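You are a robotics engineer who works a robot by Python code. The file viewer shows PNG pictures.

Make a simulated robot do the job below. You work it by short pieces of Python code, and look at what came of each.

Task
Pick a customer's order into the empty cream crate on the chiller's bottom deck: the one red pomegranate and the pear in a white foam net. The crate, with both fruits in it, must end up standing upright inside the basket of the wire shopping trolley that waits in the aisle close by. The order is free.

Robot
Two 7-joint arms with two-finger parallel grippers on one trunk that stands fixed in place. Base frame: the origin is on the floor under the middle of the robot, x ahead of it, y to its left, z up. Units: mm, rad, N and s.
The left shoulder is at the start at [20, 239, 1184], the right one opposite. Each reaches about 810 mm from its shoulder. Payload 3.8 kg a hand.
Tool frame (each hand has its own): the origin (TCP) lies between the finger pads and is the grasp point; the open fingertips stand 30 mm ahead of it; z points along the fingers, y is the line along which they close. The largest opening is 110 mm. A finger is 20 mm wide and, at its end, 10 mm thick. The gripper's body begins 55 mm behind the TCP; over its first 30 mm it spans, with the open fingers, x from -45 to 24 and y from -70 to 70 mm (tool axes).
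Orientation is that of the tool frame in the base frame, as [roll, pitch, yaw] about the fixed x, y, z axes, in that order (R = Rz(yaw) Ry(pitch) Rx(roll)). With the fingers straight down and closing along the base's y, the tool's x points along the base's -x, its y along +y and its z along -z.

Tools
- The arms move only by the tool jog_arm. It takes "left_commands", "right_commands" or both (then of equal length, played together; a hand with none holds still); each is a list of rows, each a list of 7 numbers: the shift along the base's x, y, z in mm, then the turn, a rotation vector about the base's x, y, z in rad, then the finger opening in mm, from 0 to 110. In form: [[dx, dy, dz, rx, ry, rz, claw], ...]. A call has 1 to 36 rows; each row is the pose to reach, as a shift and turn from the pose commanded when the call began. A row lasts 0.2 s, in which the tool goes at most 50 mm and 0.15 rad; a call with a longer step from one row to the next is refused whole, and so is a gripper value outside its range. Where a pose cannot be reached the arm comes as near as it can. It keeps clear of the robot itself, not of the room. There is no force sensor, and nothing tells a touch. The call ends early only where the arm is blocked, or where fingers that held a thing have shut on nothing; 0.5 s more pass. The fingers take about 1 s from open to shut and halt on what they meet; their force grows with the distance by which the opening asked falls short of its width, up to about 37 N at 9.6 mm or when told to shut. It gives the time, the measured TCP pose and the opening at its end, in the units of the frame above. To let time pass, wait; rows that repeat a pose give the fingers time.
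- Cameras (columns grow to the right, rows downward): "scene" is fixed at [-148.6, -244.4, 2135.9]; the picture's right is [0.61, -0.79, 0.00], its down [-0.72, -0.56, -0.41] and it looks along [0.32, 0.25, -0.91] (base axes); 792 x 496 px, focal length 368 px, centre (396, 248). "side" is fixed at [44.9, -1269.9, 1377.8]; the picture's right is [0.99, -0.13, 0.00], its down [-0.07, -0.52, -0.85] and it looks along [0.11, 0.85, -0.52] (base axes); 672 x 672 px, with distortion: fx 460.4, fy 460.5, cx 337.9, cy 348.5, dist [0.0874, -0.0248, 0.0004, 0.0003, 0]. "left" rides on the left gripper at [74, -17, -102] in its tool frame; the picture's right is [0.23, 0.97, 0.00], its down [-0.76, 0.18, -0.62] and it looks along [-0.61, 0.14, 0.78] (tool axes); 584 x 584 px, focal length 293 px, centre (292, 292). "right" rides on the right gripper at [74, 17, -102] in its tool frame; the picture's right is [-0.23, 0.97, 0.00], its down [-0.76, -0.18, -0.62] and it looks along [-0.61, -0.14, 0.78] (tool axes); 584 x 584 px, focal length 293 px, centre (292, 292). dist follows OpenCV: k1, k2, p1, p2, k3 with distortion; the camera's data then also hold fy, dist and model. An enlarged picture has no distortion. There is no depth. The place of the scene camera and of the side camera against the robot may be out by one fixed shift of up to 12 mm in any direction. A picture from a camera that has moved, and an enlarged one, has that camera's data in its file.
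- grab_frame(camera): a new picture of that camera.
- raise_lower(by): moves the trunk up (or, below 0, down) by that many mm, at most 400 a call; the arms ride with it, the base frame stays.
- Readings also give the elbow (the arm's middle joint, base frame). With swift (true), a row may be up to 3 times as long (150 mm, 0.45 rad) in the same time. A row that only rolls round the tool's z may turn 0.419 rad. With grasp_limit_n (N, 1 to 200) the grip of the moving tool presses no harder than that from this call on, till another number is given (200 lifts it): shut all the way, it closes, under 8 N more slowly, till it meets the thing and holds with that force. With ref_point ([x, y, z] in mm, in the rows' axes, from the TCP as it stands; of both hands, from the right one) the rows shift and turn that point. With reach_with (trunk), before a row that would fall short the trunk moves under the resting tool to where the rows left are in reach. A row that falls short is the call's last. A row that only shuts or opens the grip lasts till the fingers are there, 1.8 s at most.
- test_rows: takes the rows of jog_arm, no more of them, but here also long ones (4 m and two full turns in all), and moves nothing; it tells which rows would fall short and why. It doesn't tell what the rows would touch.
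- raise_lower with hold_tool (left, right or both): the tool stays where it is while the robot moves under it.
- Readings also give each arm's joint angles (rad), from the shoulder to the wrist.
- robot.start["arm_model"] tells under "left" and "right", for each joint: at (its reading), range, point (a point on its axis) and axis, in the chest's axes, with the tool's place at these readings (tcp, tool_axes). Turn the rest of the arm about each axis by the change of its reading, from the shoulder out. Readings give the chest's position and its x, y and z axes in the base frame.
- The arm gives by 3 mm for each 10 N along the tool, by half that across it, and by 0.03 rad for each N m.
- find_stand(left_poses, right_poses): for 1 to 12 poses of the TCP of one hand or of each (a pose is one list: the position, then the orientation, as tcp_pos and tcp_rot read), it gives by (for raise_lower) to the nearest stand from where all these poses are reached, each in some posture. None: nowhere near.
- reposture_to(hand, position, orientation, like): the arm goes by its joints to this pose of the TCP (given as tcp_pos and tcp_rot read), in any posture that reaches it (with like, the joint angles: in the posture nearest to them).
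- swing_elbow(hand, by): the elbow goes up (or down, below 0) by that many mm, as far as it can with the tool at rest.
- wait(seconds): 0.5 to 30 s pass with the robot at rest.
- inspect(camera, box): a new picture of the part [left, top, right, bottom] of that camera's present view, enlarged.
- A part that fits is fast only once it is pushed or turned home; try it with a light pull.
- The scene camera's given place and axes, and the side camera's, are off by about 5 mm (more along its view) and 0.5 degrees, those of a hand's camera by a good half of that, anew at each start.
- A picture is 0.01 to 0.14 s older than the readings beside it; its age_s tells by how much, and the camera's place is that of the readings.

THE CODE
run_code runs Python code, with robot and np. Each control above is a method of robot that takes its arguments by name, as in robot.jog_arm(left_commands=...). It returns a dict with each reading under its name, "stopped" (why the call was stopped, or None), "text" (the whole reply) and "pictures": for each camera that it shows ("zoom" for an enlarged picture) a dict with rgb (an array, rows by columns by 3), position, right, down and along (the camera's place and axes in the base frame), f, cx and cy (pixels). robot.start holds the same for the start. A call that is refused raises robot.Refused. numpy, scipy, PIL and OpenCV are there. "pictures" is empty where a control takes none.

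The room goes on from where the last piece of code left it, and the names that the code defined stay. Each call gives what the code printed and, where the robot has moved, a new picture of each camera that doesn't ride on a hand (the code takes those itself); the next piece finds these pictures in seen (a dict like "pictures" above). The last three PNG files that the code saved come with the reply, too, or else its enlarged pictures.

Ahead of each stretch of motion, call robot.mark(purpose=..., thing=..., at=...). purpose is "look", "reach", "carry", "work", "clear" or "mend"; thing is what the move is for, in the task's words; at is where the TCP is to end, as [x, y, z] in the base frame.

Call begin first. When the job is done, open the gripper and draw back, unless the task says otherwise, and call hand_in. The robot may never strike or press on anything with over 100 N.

Request:
begin()

```text
The code runs in /workdir/runs/start0.
clock: 0.0
left_tcp_pos: [270.0, 373.1, 1242.6]
left_tcp_rot: [3.141, 0.0, -3.14]
left_width: 109.8
left_joint angles: [0.195, 2.126, 0.316, 2.032, 2.304, -1.738, 0.56]
left_elbow: [13.2, 508.1, 1363.8]
right_tcp_pos: [417.2, 57.6, 1230.9]
right_tcp_rot: [3.141, 0.0, 3.141]
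right_width: 109.8
right_joint angles: [1.983, -0.024, -1.37, 1.168, -1.25, 1.892, -1.855]
right_elbow: [313.8, -199.6, 1316.8]
trunk travel left (down, up): [-281.0, 289.0]
chest position: [0.8, -0.8, 1184.2]
chest axes: [[1.0, 0.0004, 0.0], [-0.0004, 1.0, 0.0], [0.0, 0.0, 1.0]]
at 0 s; pictures: scene, side
```

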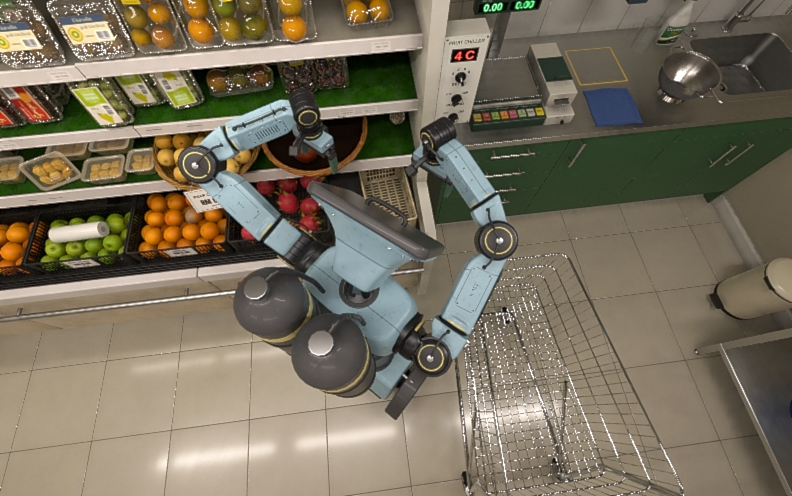

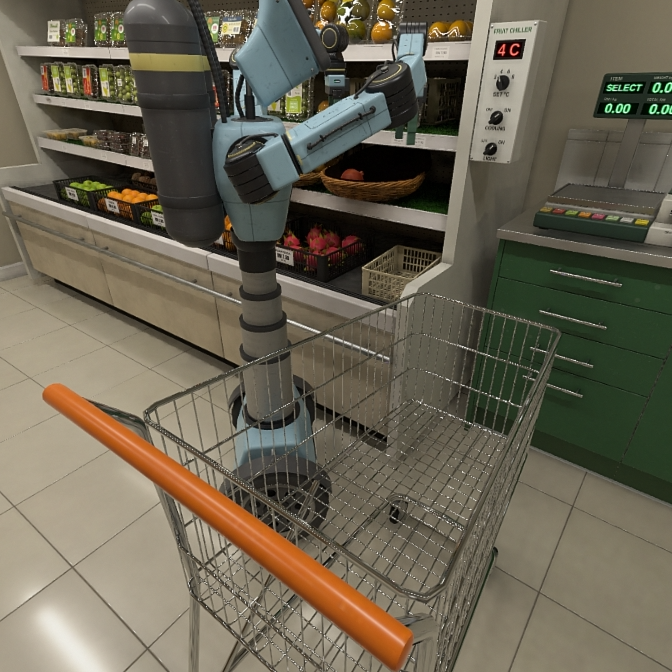

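```python
from PIL import Image
import json
print({k:v for k,v in robot.start.items() if k not in('pictures',)})
for c in ['left','right']:
    r=robot.grab_frame(camera=c)
    p=r['pictures'][c]
    print({k:v for k,v in p.items() if k!='rgb'})
    Image.fromarray(p['rgb']).resize((1168,1168),Image.LANCZOS).save(f'{c}0.png')
for c,p in robot.start['pictures'].items(): print(c,{k:v for k,v in p.items() if k!='rgb'})
```

```text
{'stopped': None, 'text': 'clock: 0.0\nleft_tcp_pos: [270.0, 373.1, 1242.6]\nleft_tcp_rot: [3.141, 0.0, -3.14]\nleft_width: 109.8\nleft_joint angles: [0.195, 2.126, 0.316, 2.032, 2.304, -1.738, 0.56]\nleft_elbow: [13.2, 508.1, 1363.8]\nright_tcp_pos: [417.2, 57.6, 1230.9]\nright_tcp_rot: [3.141, 0.0, 3.141]\nright_width: 109.8\nright_joint angles: [1.983, -0.024, -1.37, 1.168, -1.25, 1.892, -1.855]\nright_elbow: [313.8, -199.6, 1316.8]\ntrunk travel left (down, up): [-281.0, 289.0]\nchest position: [0.8, -0.8, 1184.2]\nchest axes: [[1.0, 0.0004, 0.0], [-0.0004, 1.0, 0.0], [0.0, 0.0, 1.0]]', 'clock': 0.0, 'left_tcp_pos': [270.0, 373.1, 1242.6], 'left_tcp_rot': [3.141, 0.0, -3.14], 'left_width': 109.8, 'left_joint angles': [0.195, 2.126, 0.316, 2.032, 2.304, -1.738, 0.56], 'left_elbow': [13.2, 508.1, 1363.8], 'right_tcp_pos': [417.2, 57.6, 1230.9], 'right_tcp_rot': [3.141, 0.0, 3.141], 'right_width': 109.8, 'right_joint angles': [1.983, -0.024, -1.37, 1.168, -1.25, 1.892, -1.855], 'right_elbow': [313.8, -199.6, 1316.8], 'trunk travel left (down, up)': [-281.0, 289.0], 'chest position': [0.8, -0.8, 1184.2], 'chest axes': [[1.0, 0.0004, 0.0], [-0.0004, 1.0, 0.0], [0.0, 0.0, 1.0]], 'arm_model': {'left': {'at': [0.19495, 2.12616, 0.31521, 2.03156, 2.30418, -1.738, 0.56095], 'range': [[-1.15192, 2.96706], [-0.40143, 2.56563], [-2.56563, 2.56563], [0.03491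, 2.51327], [-2.86234, 2.86234], [-2.00713, 2.00713], [-3.00197, 3.00197]], 'point': [[20.0, 169.8, 0.0], [20.0, 238.8, 0.0], [10.1, 321.0, 50.0], [13.2, 507.9, 179.9], [101.6, 478.4, 215.2], [270.6, 372.3, 248.9], [270.6, 372.3, 193.9]], 'axis': [[0.0, -1.0, 0.0], [0.9811, 0.0, 0.1937], [0.1021, -0.8497, -0.5172], [0.4607, 0.5012, -0.7325], [-0.8352, 0.5242, -0.1665], [-0.5316, -0.847, -0.0001], [-0.0002, 0.0, 1.0]], 'slides': [False, False, False, False, False, False, False], 'tcp': [270.6, 372.3, 58.9], 'tool_axes': [[-1.0, -0.0005, -0.0002], [-0.0005, 1.0, 0.0], [0.0002, 0.0, -1.0]]}, 'right': {'at': [1.982, -0.02443, -1.37061, 1.16728, -1.25, 1.89176, -1.85476], 'range': [[-1.15192, 2.96706], [-0.40143, 2.56563], [-2.56563, 2.56563], [0.03491, 2.51327], [-2.86234, 2.86234], [-2.00713, 2.00713], [-3.00197, 3.00197]], 'point': [[20.0, -169.8, 0.0], [20.0, -238.8, 0.0], [108.6, -236.4, 38.6], [312.4, -201.9, 133.9], [363.9, -125.9, 172.8], [417.9, 58.4, 236.7], [417.9, 58.4, 181.7]], 'axis': [[0.0, -1.0, 0.0], [0.3997, 0.0, -0.9167], [0.9164, 0.0245, 0.3995], [-0.3872, -0.1987, 0.9003], [0.2665, 0.9107, 0.3156], [-0.9597, 0.281, -0.0005], [0.0005, 0.0, -1.0]], 'slides': [False, False, False, False, False, False, False], 'tcp': [418.0, 58.4, 46.7], 'tool_axes': [[-1.0, 0.0009, -0.0005], [0.0009, 1.0, 0.0], [0.0005, 0.0, -1.0]]}}}
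{'position': array([ 197.3,  355. , 1345.8]), 'right': array([-0.2275,  0.9737, -0.0019]), 'down': array([0.7604, 0.1789, 0.6244]), 'along': array([ 0.6084,  0.1407, -0.7811]), 'f': 293.3, 'cx': 292.0, 'cy': 292.0, 'age_s': 0.038}
{'position': array([ 343.2,   74.4, 1333.5]), 'right': array([ 2.289e-01,  9.734e-01, -2.000e-04]), 'down': array([ 0.7611, -0.1789,  0.6235]), 'along': array([ 0.607 , -0.1428, -0.7817]), 'f': 293.3, 'cx': 292.0, 'cy': 292.0, 'age_s': 0.028}
scene {'position': array([-148.6, -244.4, 2135.9]), 'right': array([ 0.6137, -0.7896,  0.    ]), 'down': array([-0.7201, -0.5597, -0.4101]), 'along': array([ 0.3238,  0.2517, -0.912 ]), 'f': 368.3, 'cx': 396.0, 'cy': 248.0, 'age_s': 0.076}
right {'position': array([ 343.2,   74.4, 1333.5]), 'right': array([ 2.289e-01,  9.734e-01, -2.000e-04]), 'down': array([ 0.7611, -0.1789,  0.6235]), 'along': array([ 0.607 , -0.1428, -0.7817]), 'f': 293.3, 'cx': 292.0, 'cy': 292.0, 'age_s': 0.028}
left {'position': array([ 197.3,  355. , 1345.8]), 'right': array([-0.2275,  0.9737, -0.0019]), 'down': array([0.7604, 0.1789, 0.6244]), 'along': array([ 0.6084,  0.1407, -0.7811]), 'f': 293.3, 'cx': 292.0, 'cy': 292.0, 'age_s': 0.038}
side {'position': array([   44.9, -1269.9,  1377.8]), 'right': array([ 0.9913, -0.1319,  0.    ]), 'down': array([-0.0685, -0.515 , -0.8544]), 'along': array([ 0.1127,  0.847 , -0.5196]), 'f': 460.4, 'cx': 337.9, 'cy': 348.5, 'fy': 460.5, 'dist': array([ 0.0874, -0.0248,  0.0004,  0.0003,  0.    ]), 'model': 'radial', 'age_s': 0.07}
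at 0 s; pictures: left0.png, right0.png
```

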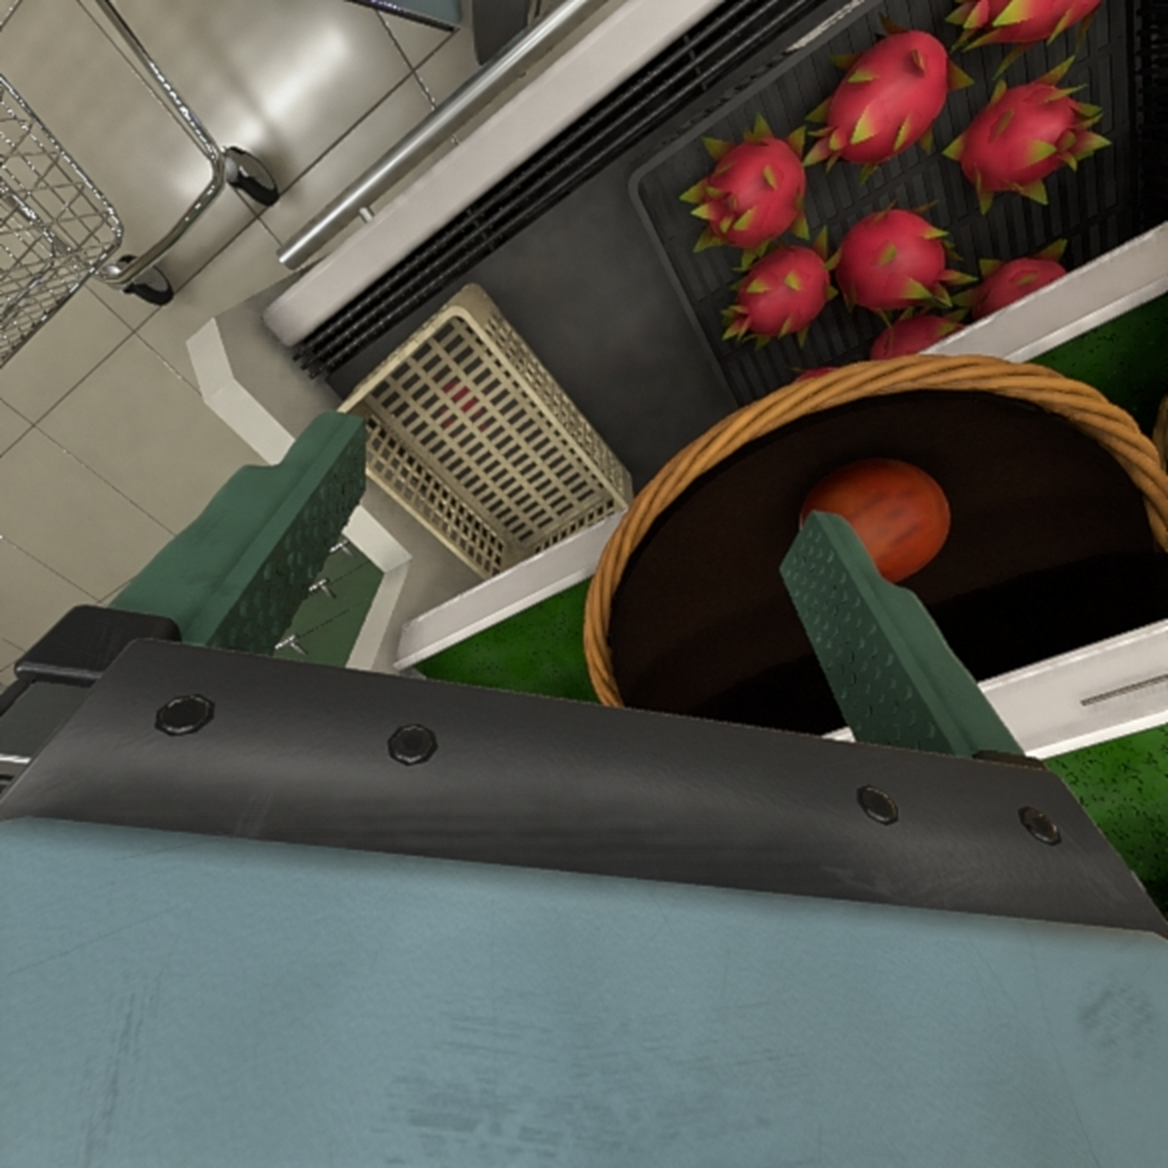

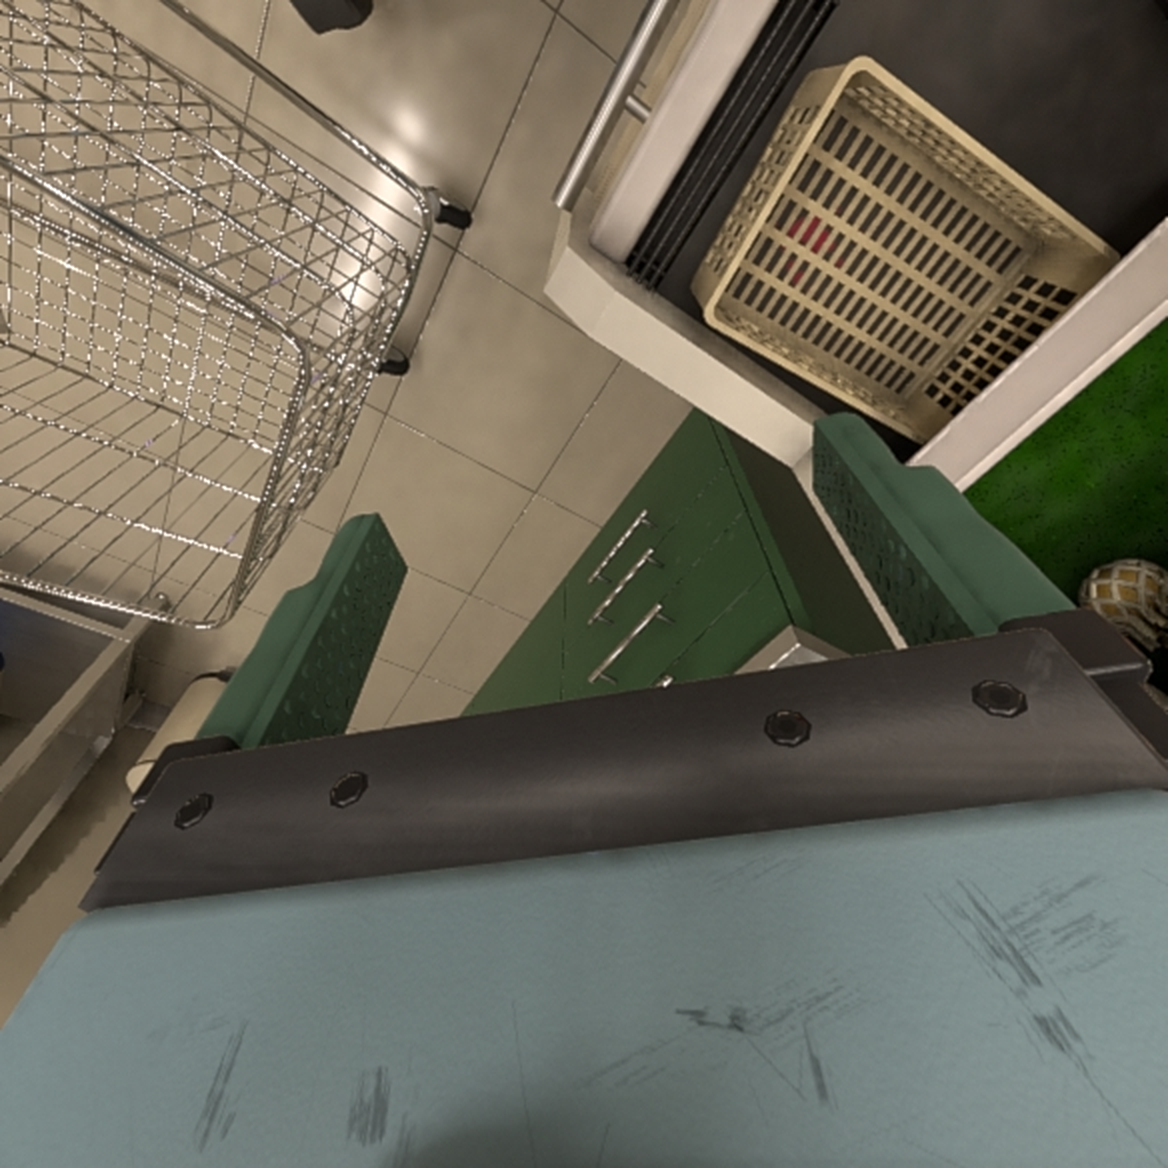

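```python
P0={c:robot.start['pictures'][c] for c in robot.start['pictures']}
def zoom(c,box,name):
    r=robot.inspect(camera=c,box=box); p=r['pictures']['zoom']
    Image.fromarray(p['rgb']).save(name+'.png'); print(name,p['rgb'].shape,{k:v for k,v in p.items() if k!='rgb'})
    return p
Z={}
Z['a']=zoom('scene',[240,40,480,280],'za')
Z['b']=zoom('side',[290,90,510,310],'zb')
Z['c']=zoom('scene',[350,70,450,170],'zc')
```

```text
za (496, 792, 3) {'position': array([-148.6, -244.4, 2135.9]), 'right': array([ 0.6137, -0.7896,  0.    ]), 'down': array([-0.7201, -0.5597, -0.4101]), 'along': array([ 0.3238,  0.2517, -0.912 ]), 'f': 761.1, 'cx': 470.4, 'cy': 429.9, 'age_s': 0.076}
zb (672, 672, 3) {'position': array([   44.9, -1269.9,  1377.8]), 'right': array([ 0.9913, -0.1319,  0.    ]), 'down': array([-0.0685, -0.515 , -0.8544]), 'along': array([ 0.1127,  0.847 , -0.5196]), 'f': 1420.0, 'cx': 147.4, 'cy': 783.8, 'age_s': 0.07}
zc (496, 792, 3) {'position': array([-148.6, -244.4, 2135.9]), 'right': array([ 0.6137, -0.7896,  0.    ]), 'down': array([-0.7201, -0.5597, -0.4101]), 'along': array([ 0.3238,  0.2517, -0.912 ]), 'f': 1826.7, 'cx': 376.2, 'cy': 882.9, 'age_s': 0.076}
at 0 s; pictures: za.png, zb.png, zc.png
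```

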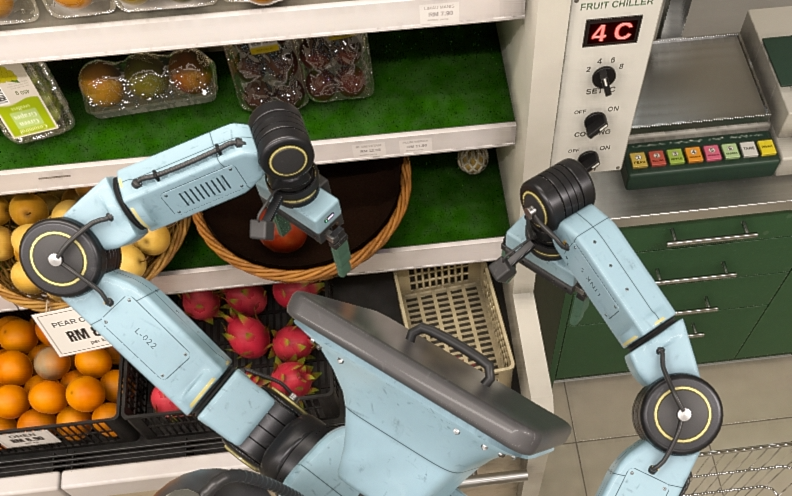

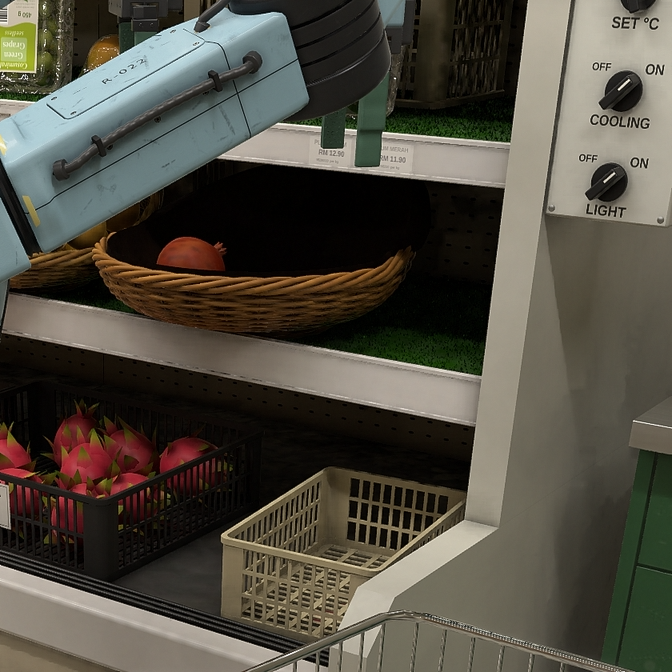

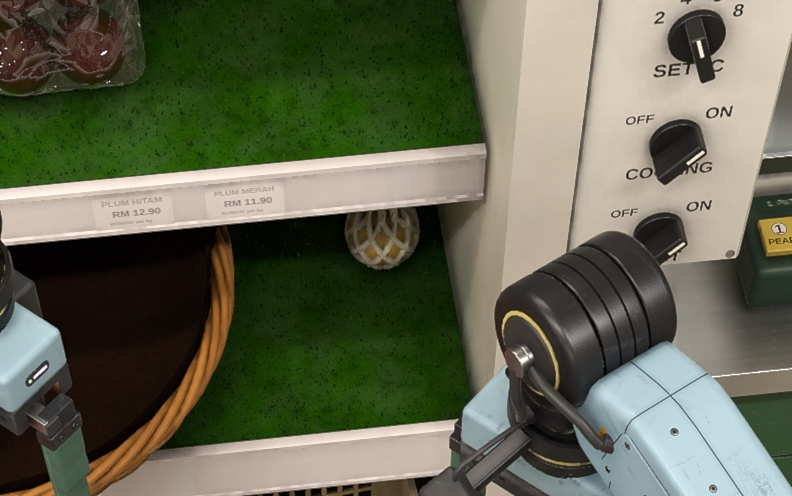

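```python
import cv2
from scipy.spatial.transform import Rotation as Rot
def ray(p,u,v):
    if 'dist' in p and p['dist'] is not None:
        K=np.array([[p['f'],0,p['cx']],[0,p.get('fy',p['f']),p['cy']],[0,0,1.]])
        x,y=cv2.undistortPoints(np.array([[[u,v]]],float),K,np.array(p['dist'],float))[0,0]
    else:
        x=(u-p['cx'])/p['f']; y=(v-p['cy'])/p['f']
    d=np.array(p['along'])+x*np.array(p['right'])+y*np.array(p['down'])
    return np.array(p['position'],float),d/np.linalg.norm(d)
def tri(*obs):
    A=np.zeros((3,3));b=np.zeros(3);R=[ray(*o) for o in obs]
    for o,d in R:
        M=np.eye(3)-np.outer(d,d);A+=M;b+=M@o
    X=np.linalg.solve(A,b)
    return X.round(1),[round(float(np.linalg.norm(np.cross(X-o,d))),1) for o,d in R]
def onz(p,u,v,z):
    o,d=ray(p,u,v);return (o+d*(z-o[2])/d[2]).round(1)
def proj(p,X):
    X=np.atleast_2d(np.array(X,float))-p['position']
    x=X@p['right'];y=X@p['down'];z=X@p['along']
    x=x/z;y=y/z
    if 'dist' in p and p['dist'] is not None:
        k1,k2,p1,p2,k3=p['dist'];r2=x*x+y*y;k=1+k1*r2+k2*r2*r2+k3*r2**3
        x,y=x*k+2*p1*x*y+p2*(r2+2*x*x),y*k+p1*(r2+2*y*y)+2*p2*x*y
    return np.c_[p['cx']+p['f']*x,p['cy']+p.get('fy',p['f'])*y]
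Z['r1']=zoom('right',[300,0,584,284],'zr1')
Z['r2']=zoom('right',[440,200,584,344],'zr2')
Z['l1']=zoom('left',[100,100,360,360],'zl1')
```

```text
zr1 (584, 584, 3) {'position': array([ 343.2,   74.4, 1333.5]), 'right': array([ 2.289e-01,  9.734e-01, -2.000e-04]), 'down': array([ 0.7611, -0.1789,  0.6235]), 'along': array([ 0.607 , -0.1428, -0.7817]), 'f': 603.1, 'cx': -16.5, 'cy': 600.5, 'age_s': 0.028}
zr2 (584, 584, 3) {'position': array([ 343.2,   74.4, 1333.5]), 'right': array([ 2.289e-01,  9.734e-01, -2.000e-04]), 'down': array([ 0.7611, -0.1789,  0.6235]), 'along': array([ 0.607 , -0.1428, -0.7817]), 'f': 1189.4, 'cx': -600.2, 'cy': 373.1, 'age_s': 0.028}
zl1 (584, 584, 3) {'position': array([ 197.3,  355. , 1345.8]), 'right': array([-0.2275,  0.9737, -0.0019]), 'down': array([0.7604, 0.1789, 0.6244]), 'along': array([ 0.6084,  0.1407, -0.7811]), 'f': 658.7, 'cx': 431.3, 'cy': 431.3, 'age_s': 0.038}
at 0 s; pictures: zr1.png, zr2.png, zl1.png
```

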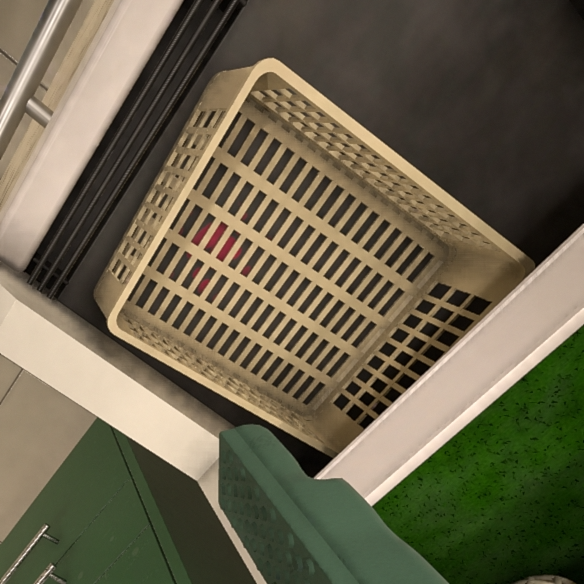

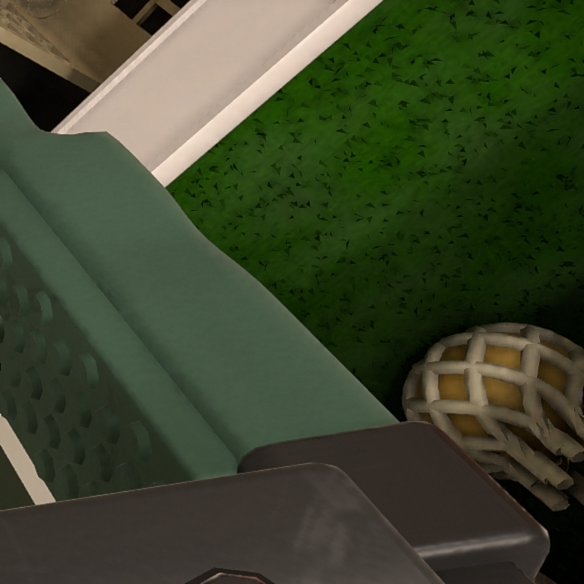

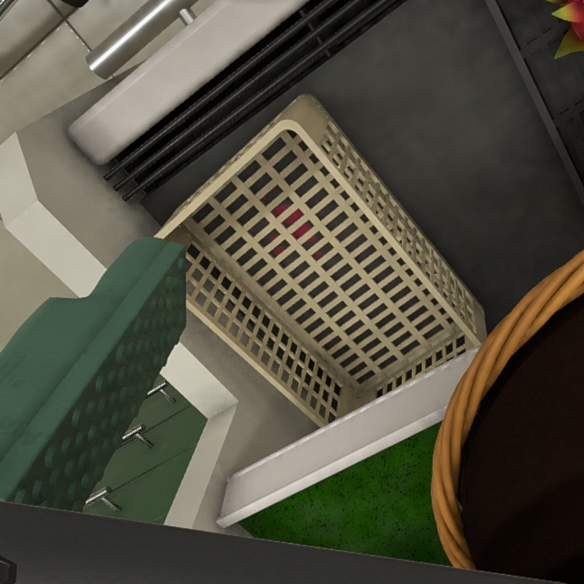

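```python
print('crate FL rim',tri((Z['r1'],268,60),(Z['l1'],290,122),(Z['b'],222,536)), tri((Z['r1'],268,60),(Z['l1'],290,122)))
print('crate BL rim',tri((Z['r1'],533,263),(Z['b'],328,467)),tri((Z['r1'],533,263),(Z['l1'],481,344),(Z['b'],328,467)))
print('crate FR rim',tri((Z['r1'],108,326),(Z['a'],513,368)))
print('crate FL bot',tri((Z['r1'],218,72),(Z['l1'],305,95),(Z['b'],222,615)))
L0=P0['left'];R0=P0['right'];S0=P0['scene'];D0=P0['side']
print('pom',tri((L0,875/2,520/2),(Z['b'],190,265),(Z['a'],284,232)))
print('pear',tri((Z['r2'],500,400),(Z['c'],382,232)))
print('shelf1 right top',tri((Z['l1'],220,525),(Z['b'],481,376)))
print('shelf1 right bottom',tri((Z['l1'],229,478),(Z['b'],476,425)))
print('shelf2 right top',tri((Z['c'],486,145),(Z['b'],510,143)))
print('shelf2 right bottom',tri((Z['c'],484,199),(Z['b'],505,187)))
print('wall corner',tri((Z['l1'],237,404),(Z['b'],466,521)))
```

```text
crate FL rim (array([351.7, 275.4, 764.6]), [5.6, 8.1, 13.3]) (array([357.1, 273.8, 773.2]), [0.2, 0.2])
crate BL rim (array([530.4, 501.3, 762.4]), [9.3, 9.3]) (array([525.7, 486.5, 770.6]), [11.7, 4.7, 9.6])
crate FR rim (array([509.7, 152.5, 751.3]), [2.5, 2.5])
crate FL bot (array([353. , 271.8, 664.3]), [4.8, 7.7, 12.4])
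pom (array([ 354.7,  588.9, 1006.9]), [7.6, 8.5, 5.5])
pear (array([749.8, 444.4, 957.7]), [2.7, 2.7])
shelf1 right top (array([636.6, 272.7, 946.9]), [10.6, 10.6])
shelf1 right bottom (array([635.4, 266.9, 891.5]), [9.7, 9.7])
shelf2 right top (array([ 657.2,  301.5, 1186.1]), [18.2, 18.2])
shelf2 right bottom (array([ 655. ,  297.5, 1142.3]), [16.9, 16.9])
wall corner (array([632.6, 249.4, 782.9]), [11.1, 11.1])
at 0 s; pictures: none, as the robot has not moved
```

```python
for y in (57.6-65,57.6+55):
    for x in (407.2,427.2):
        print(y,x,proj(Z['b'],[x,y,1200.9]),proj(Z['a'],[x,y,1200.9]))
for y in (373.1-65,373.1+55):
    for x in (260,280):
        print(y,x,proj(D0,[x,y,1212.6]),proj(Z['a'],[x,y,1212.6]))
Z['d']=zoom('side',[320,60,432,172],'zd')
Z['e']=zoom('scene',[430,230,710,496],'ze')
Z['f']=zoom('side',[345,225,457,337],'zf')
```

```text
-7.399999999999999 407.2 [[374.94314764 164.9727025 ]] [[577.67272823 325.77821777]]
-7.399999999999999 427.2 [[397.89350958 164.51555311]] [[585.54214022 316.41626751]]
112.6 407.2 [[339.96398233 145.90551013]] [[510.54328868 283.04173179]]
112.6 427.2 [[361.18856605 145.51684734]] [[518.58722582 274.17537006]]
308.1 260 [[339.5803492  126.15027616]] [[343.6002937 276.2184758]]
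308.1 280 [[345.99170354 126.04329474]] [[352.67516282 267.31931577]]
428.1 260 [[334.67972025 121.89891954]] [[283.89012965 235.57855973]]
428.1 280 [[340.68130832 121.80954386]] [[293.06289098 227.14194643]]
zd (672, 672, 3) {'position': array([   44.9, -1269.9,  1377.8]), 'right': array([ 0.9913, -0.1319,  0.    ]), 'down': array([-0.0685, -0.515 , -0.8544]), 'along': array([ 0.1127,  0.847 , -0.5196]), 'f': 2801.9, 'cx': 107.7, 'cy': 1718.7, 'age_s': 0.07}
ze (496, 792, 3) {'position': array([-148.6, -244.4, 2135.9]), 'right': array([ 0.6137, -0.7896,  0.    ]), 'down': array([-0.7201, -0.5597, -0.4101]), 'along': array([ 0.3238,  0.2517, -0.912 ]), 'f': 686.7, 'cx': 71.5, 'cy': 33.6, 'age_s': 0.076}
zf (672, 672, 3) {'position': array([   44.9, -1269.9,  1377.8]), 'right': array([ 0.9913, -0.1319,  0.    ]), 'down': array([-0.0685, -0.515 , -0.8544]), 'along': array([ 0.1127,  0.847 , -0.5196]), 'f': 2777.8, 'cx': -42.7, 'cy': 740.8, 'age_s': 0.07}
at 0 s; pictures: zd.png, ze.png, zf.png
```

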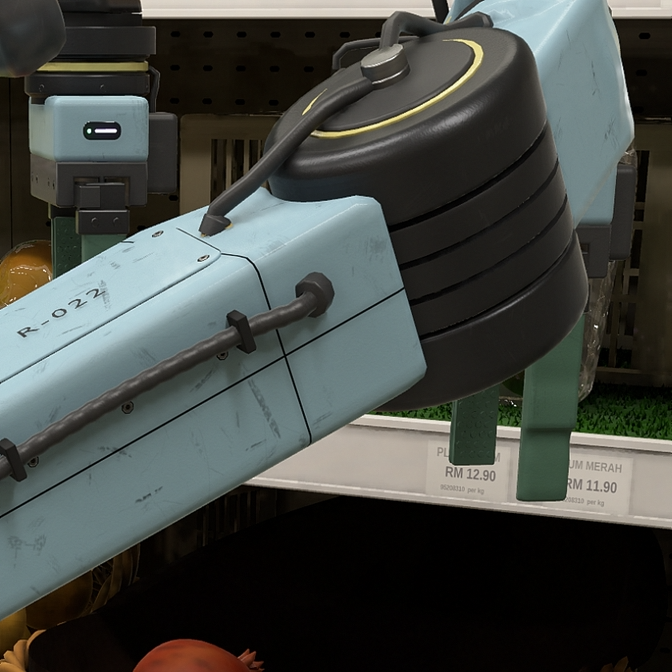

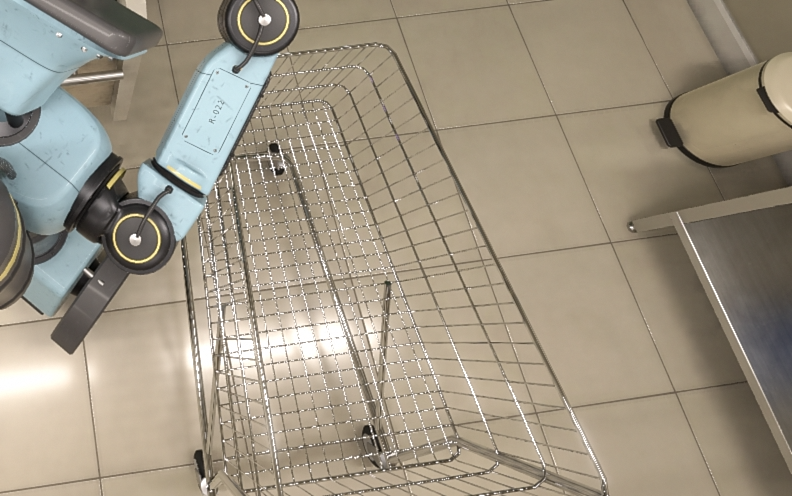

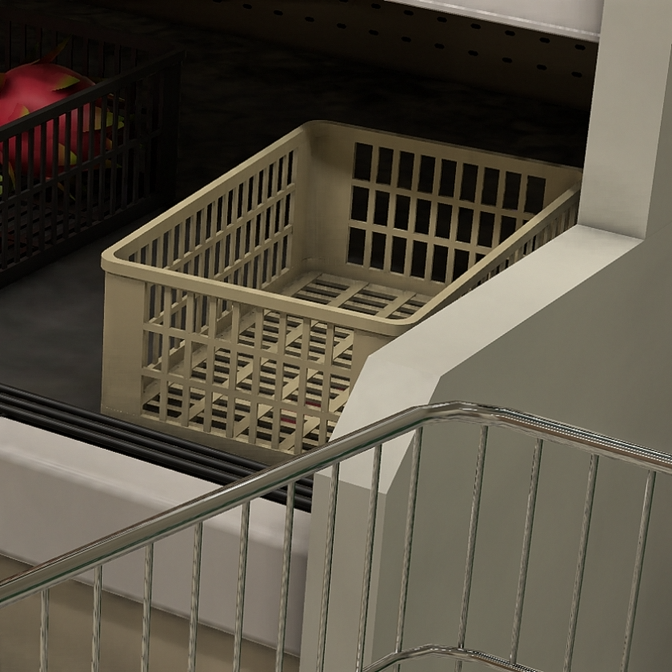

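```python
Z['g']=zoom('scene',[320,130,452,213],'zg')
Z['h']=zoom('scene',[350,190,482,273],'zh')
Z['i']=zoom('scene',[250,100,382,183],'zi')
```

```text
zg (496, 792, 3) {'position': array([-148.6, -244.4, 2135.9]), 'right': array([ 0.6137, -0.7896,  0.    ]), 'down': array([-0.7201, -0.5597, -0.4101]), 'along': array([ 0.3238,  0.2517, -0.912 ]), 'f': 2200.9, 'cx': 455.8, 'cy': 705.2, 'age_s': 0.076}
zh (496, 792, 3) {'position': array([-148.6, -244.4, 2135.9]), 'right': array([ 0.6137, -0.7896,  0.    ]), 'down': array([-0.7201, -0.5597, -0.4101]), 'along': array([ 0.3238,  0.2517, -0.912 ]), 'f': 2200.9, 'cx': 276.5, 'cy': 346.6, 'age_s': 0.076}
zi (496, 792, 3) {'position': array([-148.6, -244.4, 2135.9]), 'right': array([ 0.6137, -0.7896,  0.    ]), 'down': array([-0.7201, -0.5597, -0.4101]), 'along': array([ 0.3238,  0.2517, -0.912 ]), 'f': 2200.9, 'cx': 874.1, 'cy': 884.4, 'age_s': 0.076}
at 0 s; pictures: zg.png, zh.png, zi.png
```

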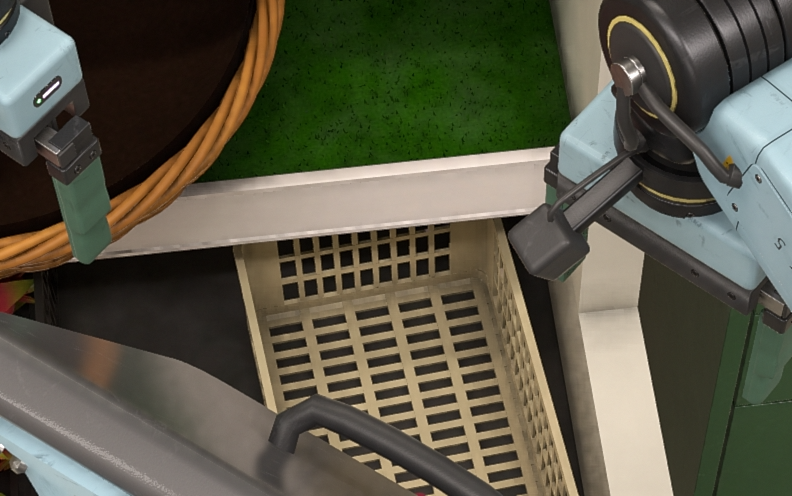

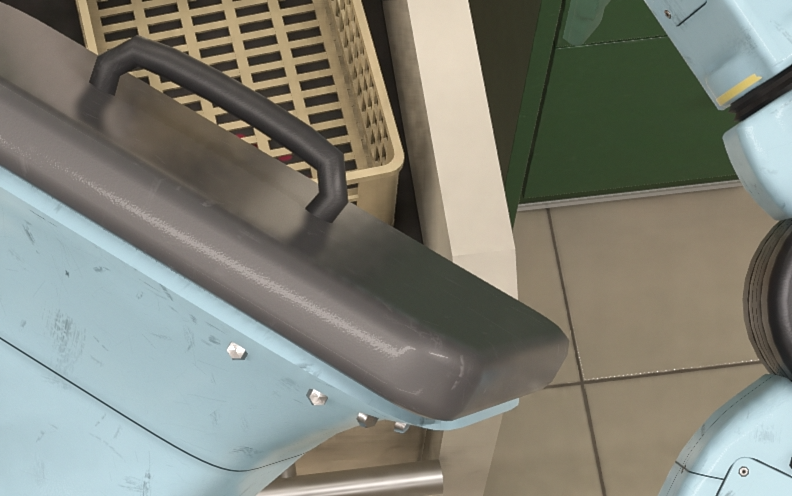

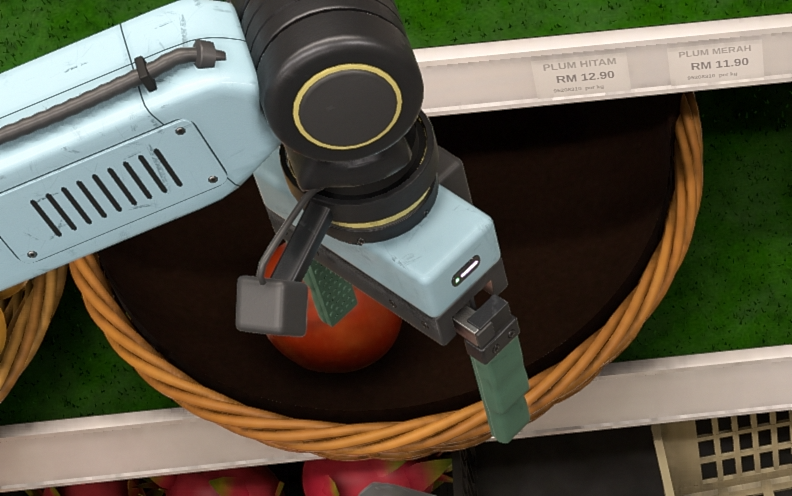

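```python
from scipy.optimize import least_squares
camof={'a':'scene','b':'side','c':'scene','d':'side','e':'scene','f':'side','g':'scene','h':'scene','i':'scene','r1':'right','r2':'right','l1':'left','L':'left','R':'right','S':'scene','D':'side'}
Z['L']=L0;Z['R']=R0;Z['S']=S0;Z['D']=D0
anch=[([417.2,-7.4,1200.9],[('d',541,501),('g',765,393)]),([417.2,112.6,1200.9],[('d',472,464)]),([270,308.1,1212.6],[('i',516,432)]),([270,428,1212.6],[('i',345,314)])]
ties={'wi':[('f',578,224),('g',580,313),('l1',237,404),('r1',220,459)],
'wo':[('f',644,240),('g',639,307),('l1',208,419),('r1',198,481)],
'ci':[('f',369,356),('h',453,258),('l1',37,200),('R',310,144.5)],
'co':[('f',440,375),('h',515,249),('l1',4,223),('R',295,167.5)],
'di':[('f',313,471),('L',107.5,159),('R',283.5,124)],
'do':[('f',386,494),('L',93,171),('R',272,145.5)],
'FL':[('r1',268,60),('l1',290,122),('f',103,256)],
'FR':[('r1',108,326),('h',402,165),('f',402,324)],
'rail':[('L',143.5,129.5),('R',281.5,102),('h',442,477)],
'lab1':[('c',136,214),('d',470,473)],
'lab2':[('c',247,203),('d',592,486)],
}
cams=['scene','side','left','right']
def corr(p,c,x):
    i=cams.index(c);t=x[6*i:6*i+3].copy();w=x[6*i+3:6*i+6]
    if i<2:t=t+x[24:27]
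    R=Rot.from_rotvec(w).as_matrix();q=dict(p)
    q['position']=np.array(p['position'])+t
    for k in('right','down','along'):q[k]=R@np.array(p[k])
    return q
names=list(ties)
X0=np.array([tri(*[(Z[k],u,v) for k,u,v in ties[n]])[0] for n in names])
def res(x,verbose=False):
    r=[]
    C={k:corr(Z[k],camof[k],x) for k in camof}
    items=[(np.array(X),o,'anch') for X,o in anch]+[(x[27+3*i:30+3*i],ties[n],n) for i,n in enumerate(names)]
    for X,o,n in items:
        for k,u,v in o:
            e=(proj(C[k],X)[0]-[u,v])/C[k]['f']*((X-C[k]['position'])@C[k]['along'])
            r+=list(e/1.5)
            if verbose:print(n,k,X.round(1),e.round(1))
    for i in range(4):
        s=1 if i<2 else .55
        r+=list(x[6*i:6*i+3]/(5*s))+list(x[6*i+3:6*i+6]/(0.008*s))
    r+=list(x[24:27]/7)
    return np.array(r)
sol=least_squares(res,np.r_[np.zeros(27),X0.ravel()],x_scale=np.r_[np.tile([1,1,1,.001,.001,.001],4),np.ones(3+X0.size)],loss='soft_l1')
res(sol.x,True);print(sol.x[:24].reshape(4,6).round(4),sol.x[24:27])
CX=sol.x[:27].copy()
C={k:corr(Z[k],camof[k],CX) for k in camof}
```

```text
anch d [ 417.2   -7.4 1200.9] [0.3 0.5]
anch g [ 417.2   -7.4 1200.9] [ 0.8 -0.3]
anch d [ 417.2  112.6 1200.9] [ 0.1 -0. ]
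anch i [ 270.   308.1 1212.6] [-0.5 -0.2]
anch i [ 270.   428.  1212.6] [-0.6  1.1]
wi f [644.9 248.4 777.9] [ 1.5 -0.2]
wi g [644.9 248.4 777.9] [ 2.  -0.4]
wi l1 [644.9 248.4 777.9] [-0.7 -1. ]
wi r1 [644.9 248.4 777.9] [ 8.  -8.9]
wo f [674.1 219.2 777. ] [-0.1  0.2]
wo g [674.1 219.2 777. ] [-0.9  0.1]
wo l1 [674.1 219.2 777. ] [-0.2 -0.1]
wo r1 [674.1 219.2 777. ] [-0.2  0.8]
ci f [464.6  72.7 777.9] [-1.3 -0.1]
ci h [464.6  72.7 777.9] [ 0.1 -1. ]
ci l1 [464.6  72.7 777.9] [ 1.  -0.5]
ci R [464.6  72.7 777.9] [-2.8  1. ]
co f [495.1  41.4 778.7] [-1.1 -0.1]
co h [495.1  41.4 778.7] [0.4 0.4]
co l1 [495.1  41.4 778.7] [0.6 2.2]
co R [495.1  41.4 778.7] [-0.7 -0.2]
di f [430.5  36.7 728.1] [1.2 0.2]
di L [430.5  36.7 728.1] [-0.8 -0.2]
di R [430.5  36.7 728.1] [ 1.2 -0.9]
do f [461.    5.5 728. ] [-0.  -0.1]
do L [461.    5.5 728. ] [ 0.  -0.4]
do R [461.    5.5 728. ] [0.1 0.3]
FL r1 [357.5 274.6 762. ] [-0.1  0.7]
FL l1 [357.5 274.6 762. ] [ 0.2 -0.3]
FL f [357.5 274.6 762. ] [-0.5 -0.3]
FR r1 [507.7 147.3 763.1] [ 0.4 -0.5]
FR h [507.7 147.3 763.1] [0.2 0.6]
FR f [507.7 147.3 763.1] [ 0.8 -0.3]
rail L [416.4  27.8 520.6] [0.  0.6]
rail R [416.4  27.8 520.6] [-0.9  0.3]
rail h [416.4  27.8 520.6] [-1.4  0.3]
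lab1 c [ 514.6  482.8 1147.8] [ 0. -0.]
lab1 d [ 514.6  482.8 1147.8] [-0.  0.]
lab2 c [ 572.3  427.  1147.1] [ 0.4 -0.4]
lab2 d [ 572.3  427.  1147.1] [-0.5  0.2]
[[-1.2900e+00 -2.0397e+00  3.5998e+00  1.4000e-03  1.2000e-03 -1.9000e-03]
 [ 2.1940e+00  1.9260e-01 -1.0331e+00 -1.7000e-03 -3.7000e-03 -8.0000e-03]
 [-6.0370e-01  6.3430e-01 -2.9576e+00  1.6000e-03  1.9000e-03  7.0000e-04]
 [-3.3000e-02 -7.5420e-01 -5.9000e-02 -3.3000e-03 -6.0000e-04  2.9000e-03]] [ 1.52457569 -3.77806933  4.42929811]
at 0 s; pictures: none, as the robot has not moved
```

```python
def fitline(obs,name):
    # horizontal line: a=const,z=const, yaw th
    def r(x):
        th,a,z=x;n=np.array([np.cos(th),np.sin(th),0]);t=np.array([-np.sin(th),np.cos(th),0]);P=n*a+[0,0,z];out=[]
        for k,u,v in obs:
            o,d=ray(C[k],u,v);m=np.cross(t,d);m/=np.linalg.norm(m);out.append((P-o)@m)
        return out
    s=least_squares(r,[.785,600,900],x_scale=[.001,1,1]);print(name,np.degrees(s.x[0]).round(2),s.x[1:].round(1),np.round(s.fun,1));return s.x
fitline([('g',200,184),('g',548,147),('i',5,425),('r2',165,186),('r2',383,1),('l1',240,522),('l1',440,422),('L',583,146),('b',480,376),('b',10,293)],'shelf1 top back of lip')
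fitline([('g',110,257),('g',520,214),('r2',52,130),('r2',190,1),('l1',229,478),('l1',478,348),('L',583,112.5),('b',476,425),('b',3,334)],'shelf1 lip bottom')
fitline([('c',2,188),('c',486,143),('L',583,361.5),('L',520,379),('d',671,441),('d',370,413),('a',2,171)],'shelf2 top')
fitline([('c',2,246),('c',484,199),('L',583,310),('L',490,341),('d',671,528),('d',247,482),('a',2,193)],'shelf2 bottom')
TH=np.radians(45)
A=np.array([np.cos(TH),np.sin(TH),0]);B=np.array([-np.sin(TH),np.cos(TH),0]);UP=np.array([0,0,1.])
def ch(X):X=np.array(X,float);return np.array([X@A,X@B,X[2]]).round(1)
def bs(a,b,z):return A*a+B*b+UP*z
for n,o in {'pom':[('L',875/2,520/2),('b',190,266),('i',334,305)],'pear':[('r2',500,400),('c',382,232)],'BL':[('r1',533,263),('f',310,121)],'FLb':[('r1',218,72),('l1',305,95),('f',102,414)]}.items():
    X,e=tri(*[(C[k],u,v) for k,u,v in o]);print(n,X,ch(X),e)
for i,n in enumerate(names):print(n,ch(sol.x[27+3*i:30+3*i]))
Z['j']=zoom('side',[315,130,427,242],'zj');camof['j']='side'
Z['l2']=zoom('left',[370,200,500,330],'zl2');camof['l2']='left'
Z['k']=zoom('scene',[378,100,418,125],'zk');camof['k']='scene'
C={k:corr(Z[k],camof[k],CX) for k in camof}
```

```text
shelf1 top back of lip 45.15 [663.  933.8] [-0.4 -0.4  1.9 -1.5 -0.9  1.6  0.2 -0.9  2.1 -1.7]
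shelf1 lip bottom 45.25 [648.5 881. ] [ 1.2 -0.  -2.  -1.6  0.5  1.1  0.3  3.2 -2.6]
shelf2 top 44.98 [ 714.7 1173.4] [ 0.9 -0.2 -0.4 -0.8  0.1  0.4  0.1]
shelf2 bottom 44.68 [ 706. 1129.] [-0.3  0.9 -1.4 -1.1  0.6  0.2  1.1]
pom [366.8 597.6 999.8] [681.9 163.2 999.8] [5.1, 2.8, 3.3]
pear [759.4 449.3 949.6] [ 854.7 -219.3  949.6] [0.2, 0.2]
BL [540.6 498.2 761.5] [734.5 -30.  761.5] [1.6, 1.6]
FLb [359.  271.  659.4] [445.5 -62.2 659.4] [1.3, 0.7, 0.9]
wi [ 631.6 -280.3  777.9]
wo [ 631.7 -321.7  777. ]
ci [ 379.9 -277.1  777.9]
co [ 379.3 -320.8  778.7]
di [ 330.4 -278.5  728.1]
do [ 329.9 -322.1  728. ]
FL [446.9 -58.6 762. ]
FR [ 463.2 -254.8  763.1]
rail [ 314.  -274.8  520.6]
lab1 [ 705.2  -22.5 1147.8]
lab2 [ 706.6 -102.8 1147.1]
zj (672, 672, 3) {'position': array([   44.9, -1269.9,  1377.8]), 'right': array([ 0.9913, -0.1319,  0.    ]), 'down': array([-0.0685, -0.515 , -0.8544]), 'along': array([ 0.1127,  0.847 , -0.5196]), 'f': 2779.8, 'cx': 137.8, 'cy': 1303.3, 'age_s': 0.07}
zl2 (584, 584, 3) {'position': array([ 197.3,  355. , 1345.8]), 'right': array([-0.2275,  0.9737, -0.0019]), 'down': array([0.7604, 0.1789, 0.6244]), 'along': array([ 0.6084,  0.1407, -0.7811]), 'f': 1317.4, 'cx': -350.4, 'cy': 413.3, 'age_s': 0.038}
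zk (496, 792, 3) {'position': array([-148.6, -244.4, 2135.9]), 'right': array([ 0.6137, -0.7896,  0.    ]), 'down': array([-0.7201, -0.5597, -0.4101]), 'along': array([ 0.3238,  0.2517, -0.912 ]), 'f': 5892.6, 'cx': 364.0, 'cy': 2416.0, 'age_s': 0.076}
at 0 s; pictures: zj.png, zl2.png, zk.png
```

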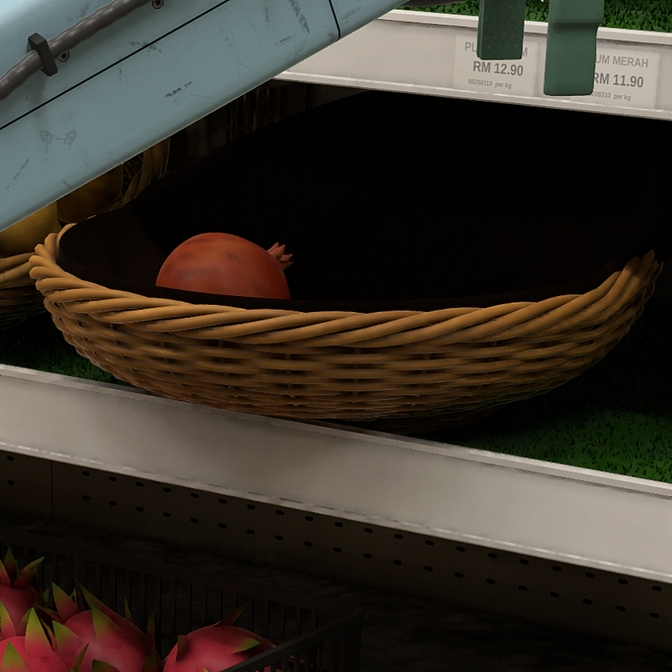

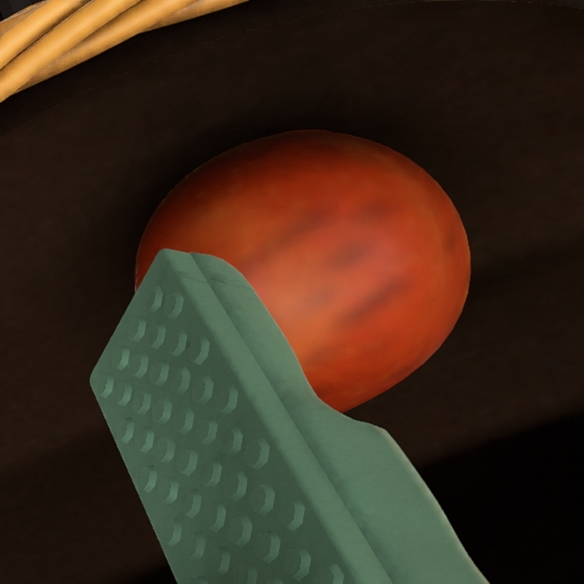

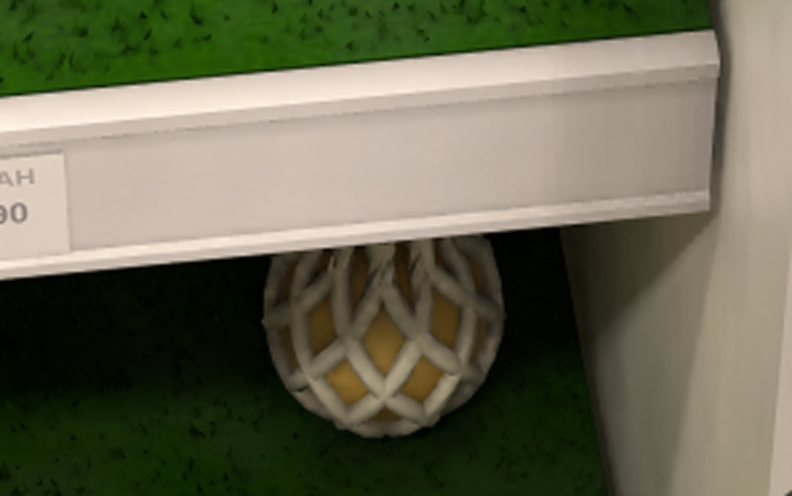

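```python
def fitsph(obs,x0):
    def r(x):
        out=[]
        for p,u,v in obs:
            o,d=ray(C[p] if isinstance(p,str) else p,u,v);out.append(np.linalg.norm(np.cross(x[:3]-o,d))-x[3])
        return out
    s=least_squares(r,x0);print(s.x.round(1),ch(s.x[:3]),np.round(s.fun,1));return s.x
pom=fitsph([('l2',136,275),('l2',160,205),('l2',230,147),('l2',310,129),('l2',400,155),('l2',460,220),('l2',469,280),('l2',430,355),('l2',350,410),
('j',157,285),('j',175,250),('j',220,233),('j',265,249),('j',290,296),('i',270,340),('i',300,366),('i',340,373),('i',380,357),('i',402,322),('i',280,247)],[367,597,1000,40])
pear=fitsph([('k',264,300),('k',275,370),('k',320,420),('k',385,437),('k',450,412),('k',495,360),('k',505,300),('k',490,245),('r2',402,400),('r2',420,358),('r2',470,329),('r2',520,323),('r2',580,347)],[759,449,950,40])
# basket rim centreline
obs=[('i',82,275),('i',130,352),('i',220,413),('i',340,440),('i',450,428),('i',560,382),('i',640,308),('i',685,210),('i',690,115),
('L',304,345),('L',297,310),('L',312,265),('L',350,222),('L',410,194),('L',470,185),('L',530,196),('L',575,232),
('j',42,262),('j',80,295),('j',180,318),('j',300,327),('j',450,324),('j',570,305),('j',640,272)]
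def r(x):
    c=x[:3];n=np.array([x[3],x[4],1]);n/=np.linalg.norm(n);e1=np.cross(B,n);e1/=np.linalg.norm(e1);e2=np.cross(n,e1)
    t=np.linspace(0,2*np.pi,2000);P=c+np.outer(np.cos(t),e1)*x[5]+np.outer(np.sin(t),e2)*x[6]
    out=[]
    for k,u,v in obs:
        o,d=ray(C[k],u,v);out.append(np.linalg.norm(np.cross(P-o,d),axis=1).min())
    return out
s=least_squares(r,[*bs(780,130,1030),-.1,-.1,170,180],x_scale=[1,1,1,.01,.01,1,1],diff_step=1e-3);print(ch(s.x[:3]),s.x[3:],np.round(s.fun,1));bk=s.x
Z['t1']=zoom('side',[330,280,580,530],'zt1');camof['t1']='side'
Z['t2']=zoom('side',[130,340,462,672],'zt2');camof['t2']='side'
Z['t3']=zoom('scene',[450,240,650,365],'zt3');camof['t3']='scene'
C={k:corr(Z[k],camof[k],CX) for k in camof}
```

```text
[371.7 606.4 988.3  45.9] [691.6 166.  988.3] [ 0.5  0.5  0.1  0.4  0.7  2.1  2.1 -0.3 -0.8 -0.9  1.  -0.5 -0.8 -0.8
 -1.5 -1.7 -1.7  0.1  2.1 -0.6]
[762.8 452.1 947.8  32.5] [ 859.1 -219.7  947.8] [-1.3 -0.2 -0.  -0.2 -0.7  0.3  0.3  0.3 -0.4 -0.2  0.3  1.4  0.5]
[ 779.5  123.2 1023.3] [-2.54181931e-02 -5.71213510e-02  2.19061920e+02  2.03324814e+02] [0.5 1.2 0.2 1.5 2.4 0.6 0.8 1.2 3.3 4.1 0.7 0.4 2.8 0.6 0.3 0.4 0.5 1.
 1.5 0.4 1.2 0.1 1.2 1.8]
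zt1 (672, 672, 3) {'position': array([   44.9, -1269.9,  1377.8]), 'right': array([ 0.9913, -0.1319,  0.    ]), 'down': array([-0.0685, -0.515 , -0.8544]), 'along': array([ 0.1127,  0.847 , -0.5196]), 'f': 1250.3, 'cx': 25.2, 'cy': 185.5, 'age_s': 0.07}
zt2 (672, 672, 3) {'position': array([   44.9, -1269.9,  1377.8]), 'right': array([ 0.9913, -0.1319,  0.    ]), 'down': array([-0.0685, -0.515 , -0.8544]), 'along': array([ 0.1127,  0.847 , -0.5196]), 'f': 943.4, 'cx': 419.3, 'cy': 24.8, 'age_s': 0.07}
zt3 (496, 792, 3) {'position': array([-148.6, -244.4, 2135.9]), 'right': array([ 0.6137, -0.7896,  0.    ]), 'down': array([-0.7201, -0.5597, -0.4101]), 'along': array([ 0.3238,  0.2517, -0.912 ]), 'f': 1458.4, 'cx': -213.8, 'cy': 32.2, 'age_s': 0.076}
at 0 s; pictures: zt1.png, zt2.png, zt3.png
```

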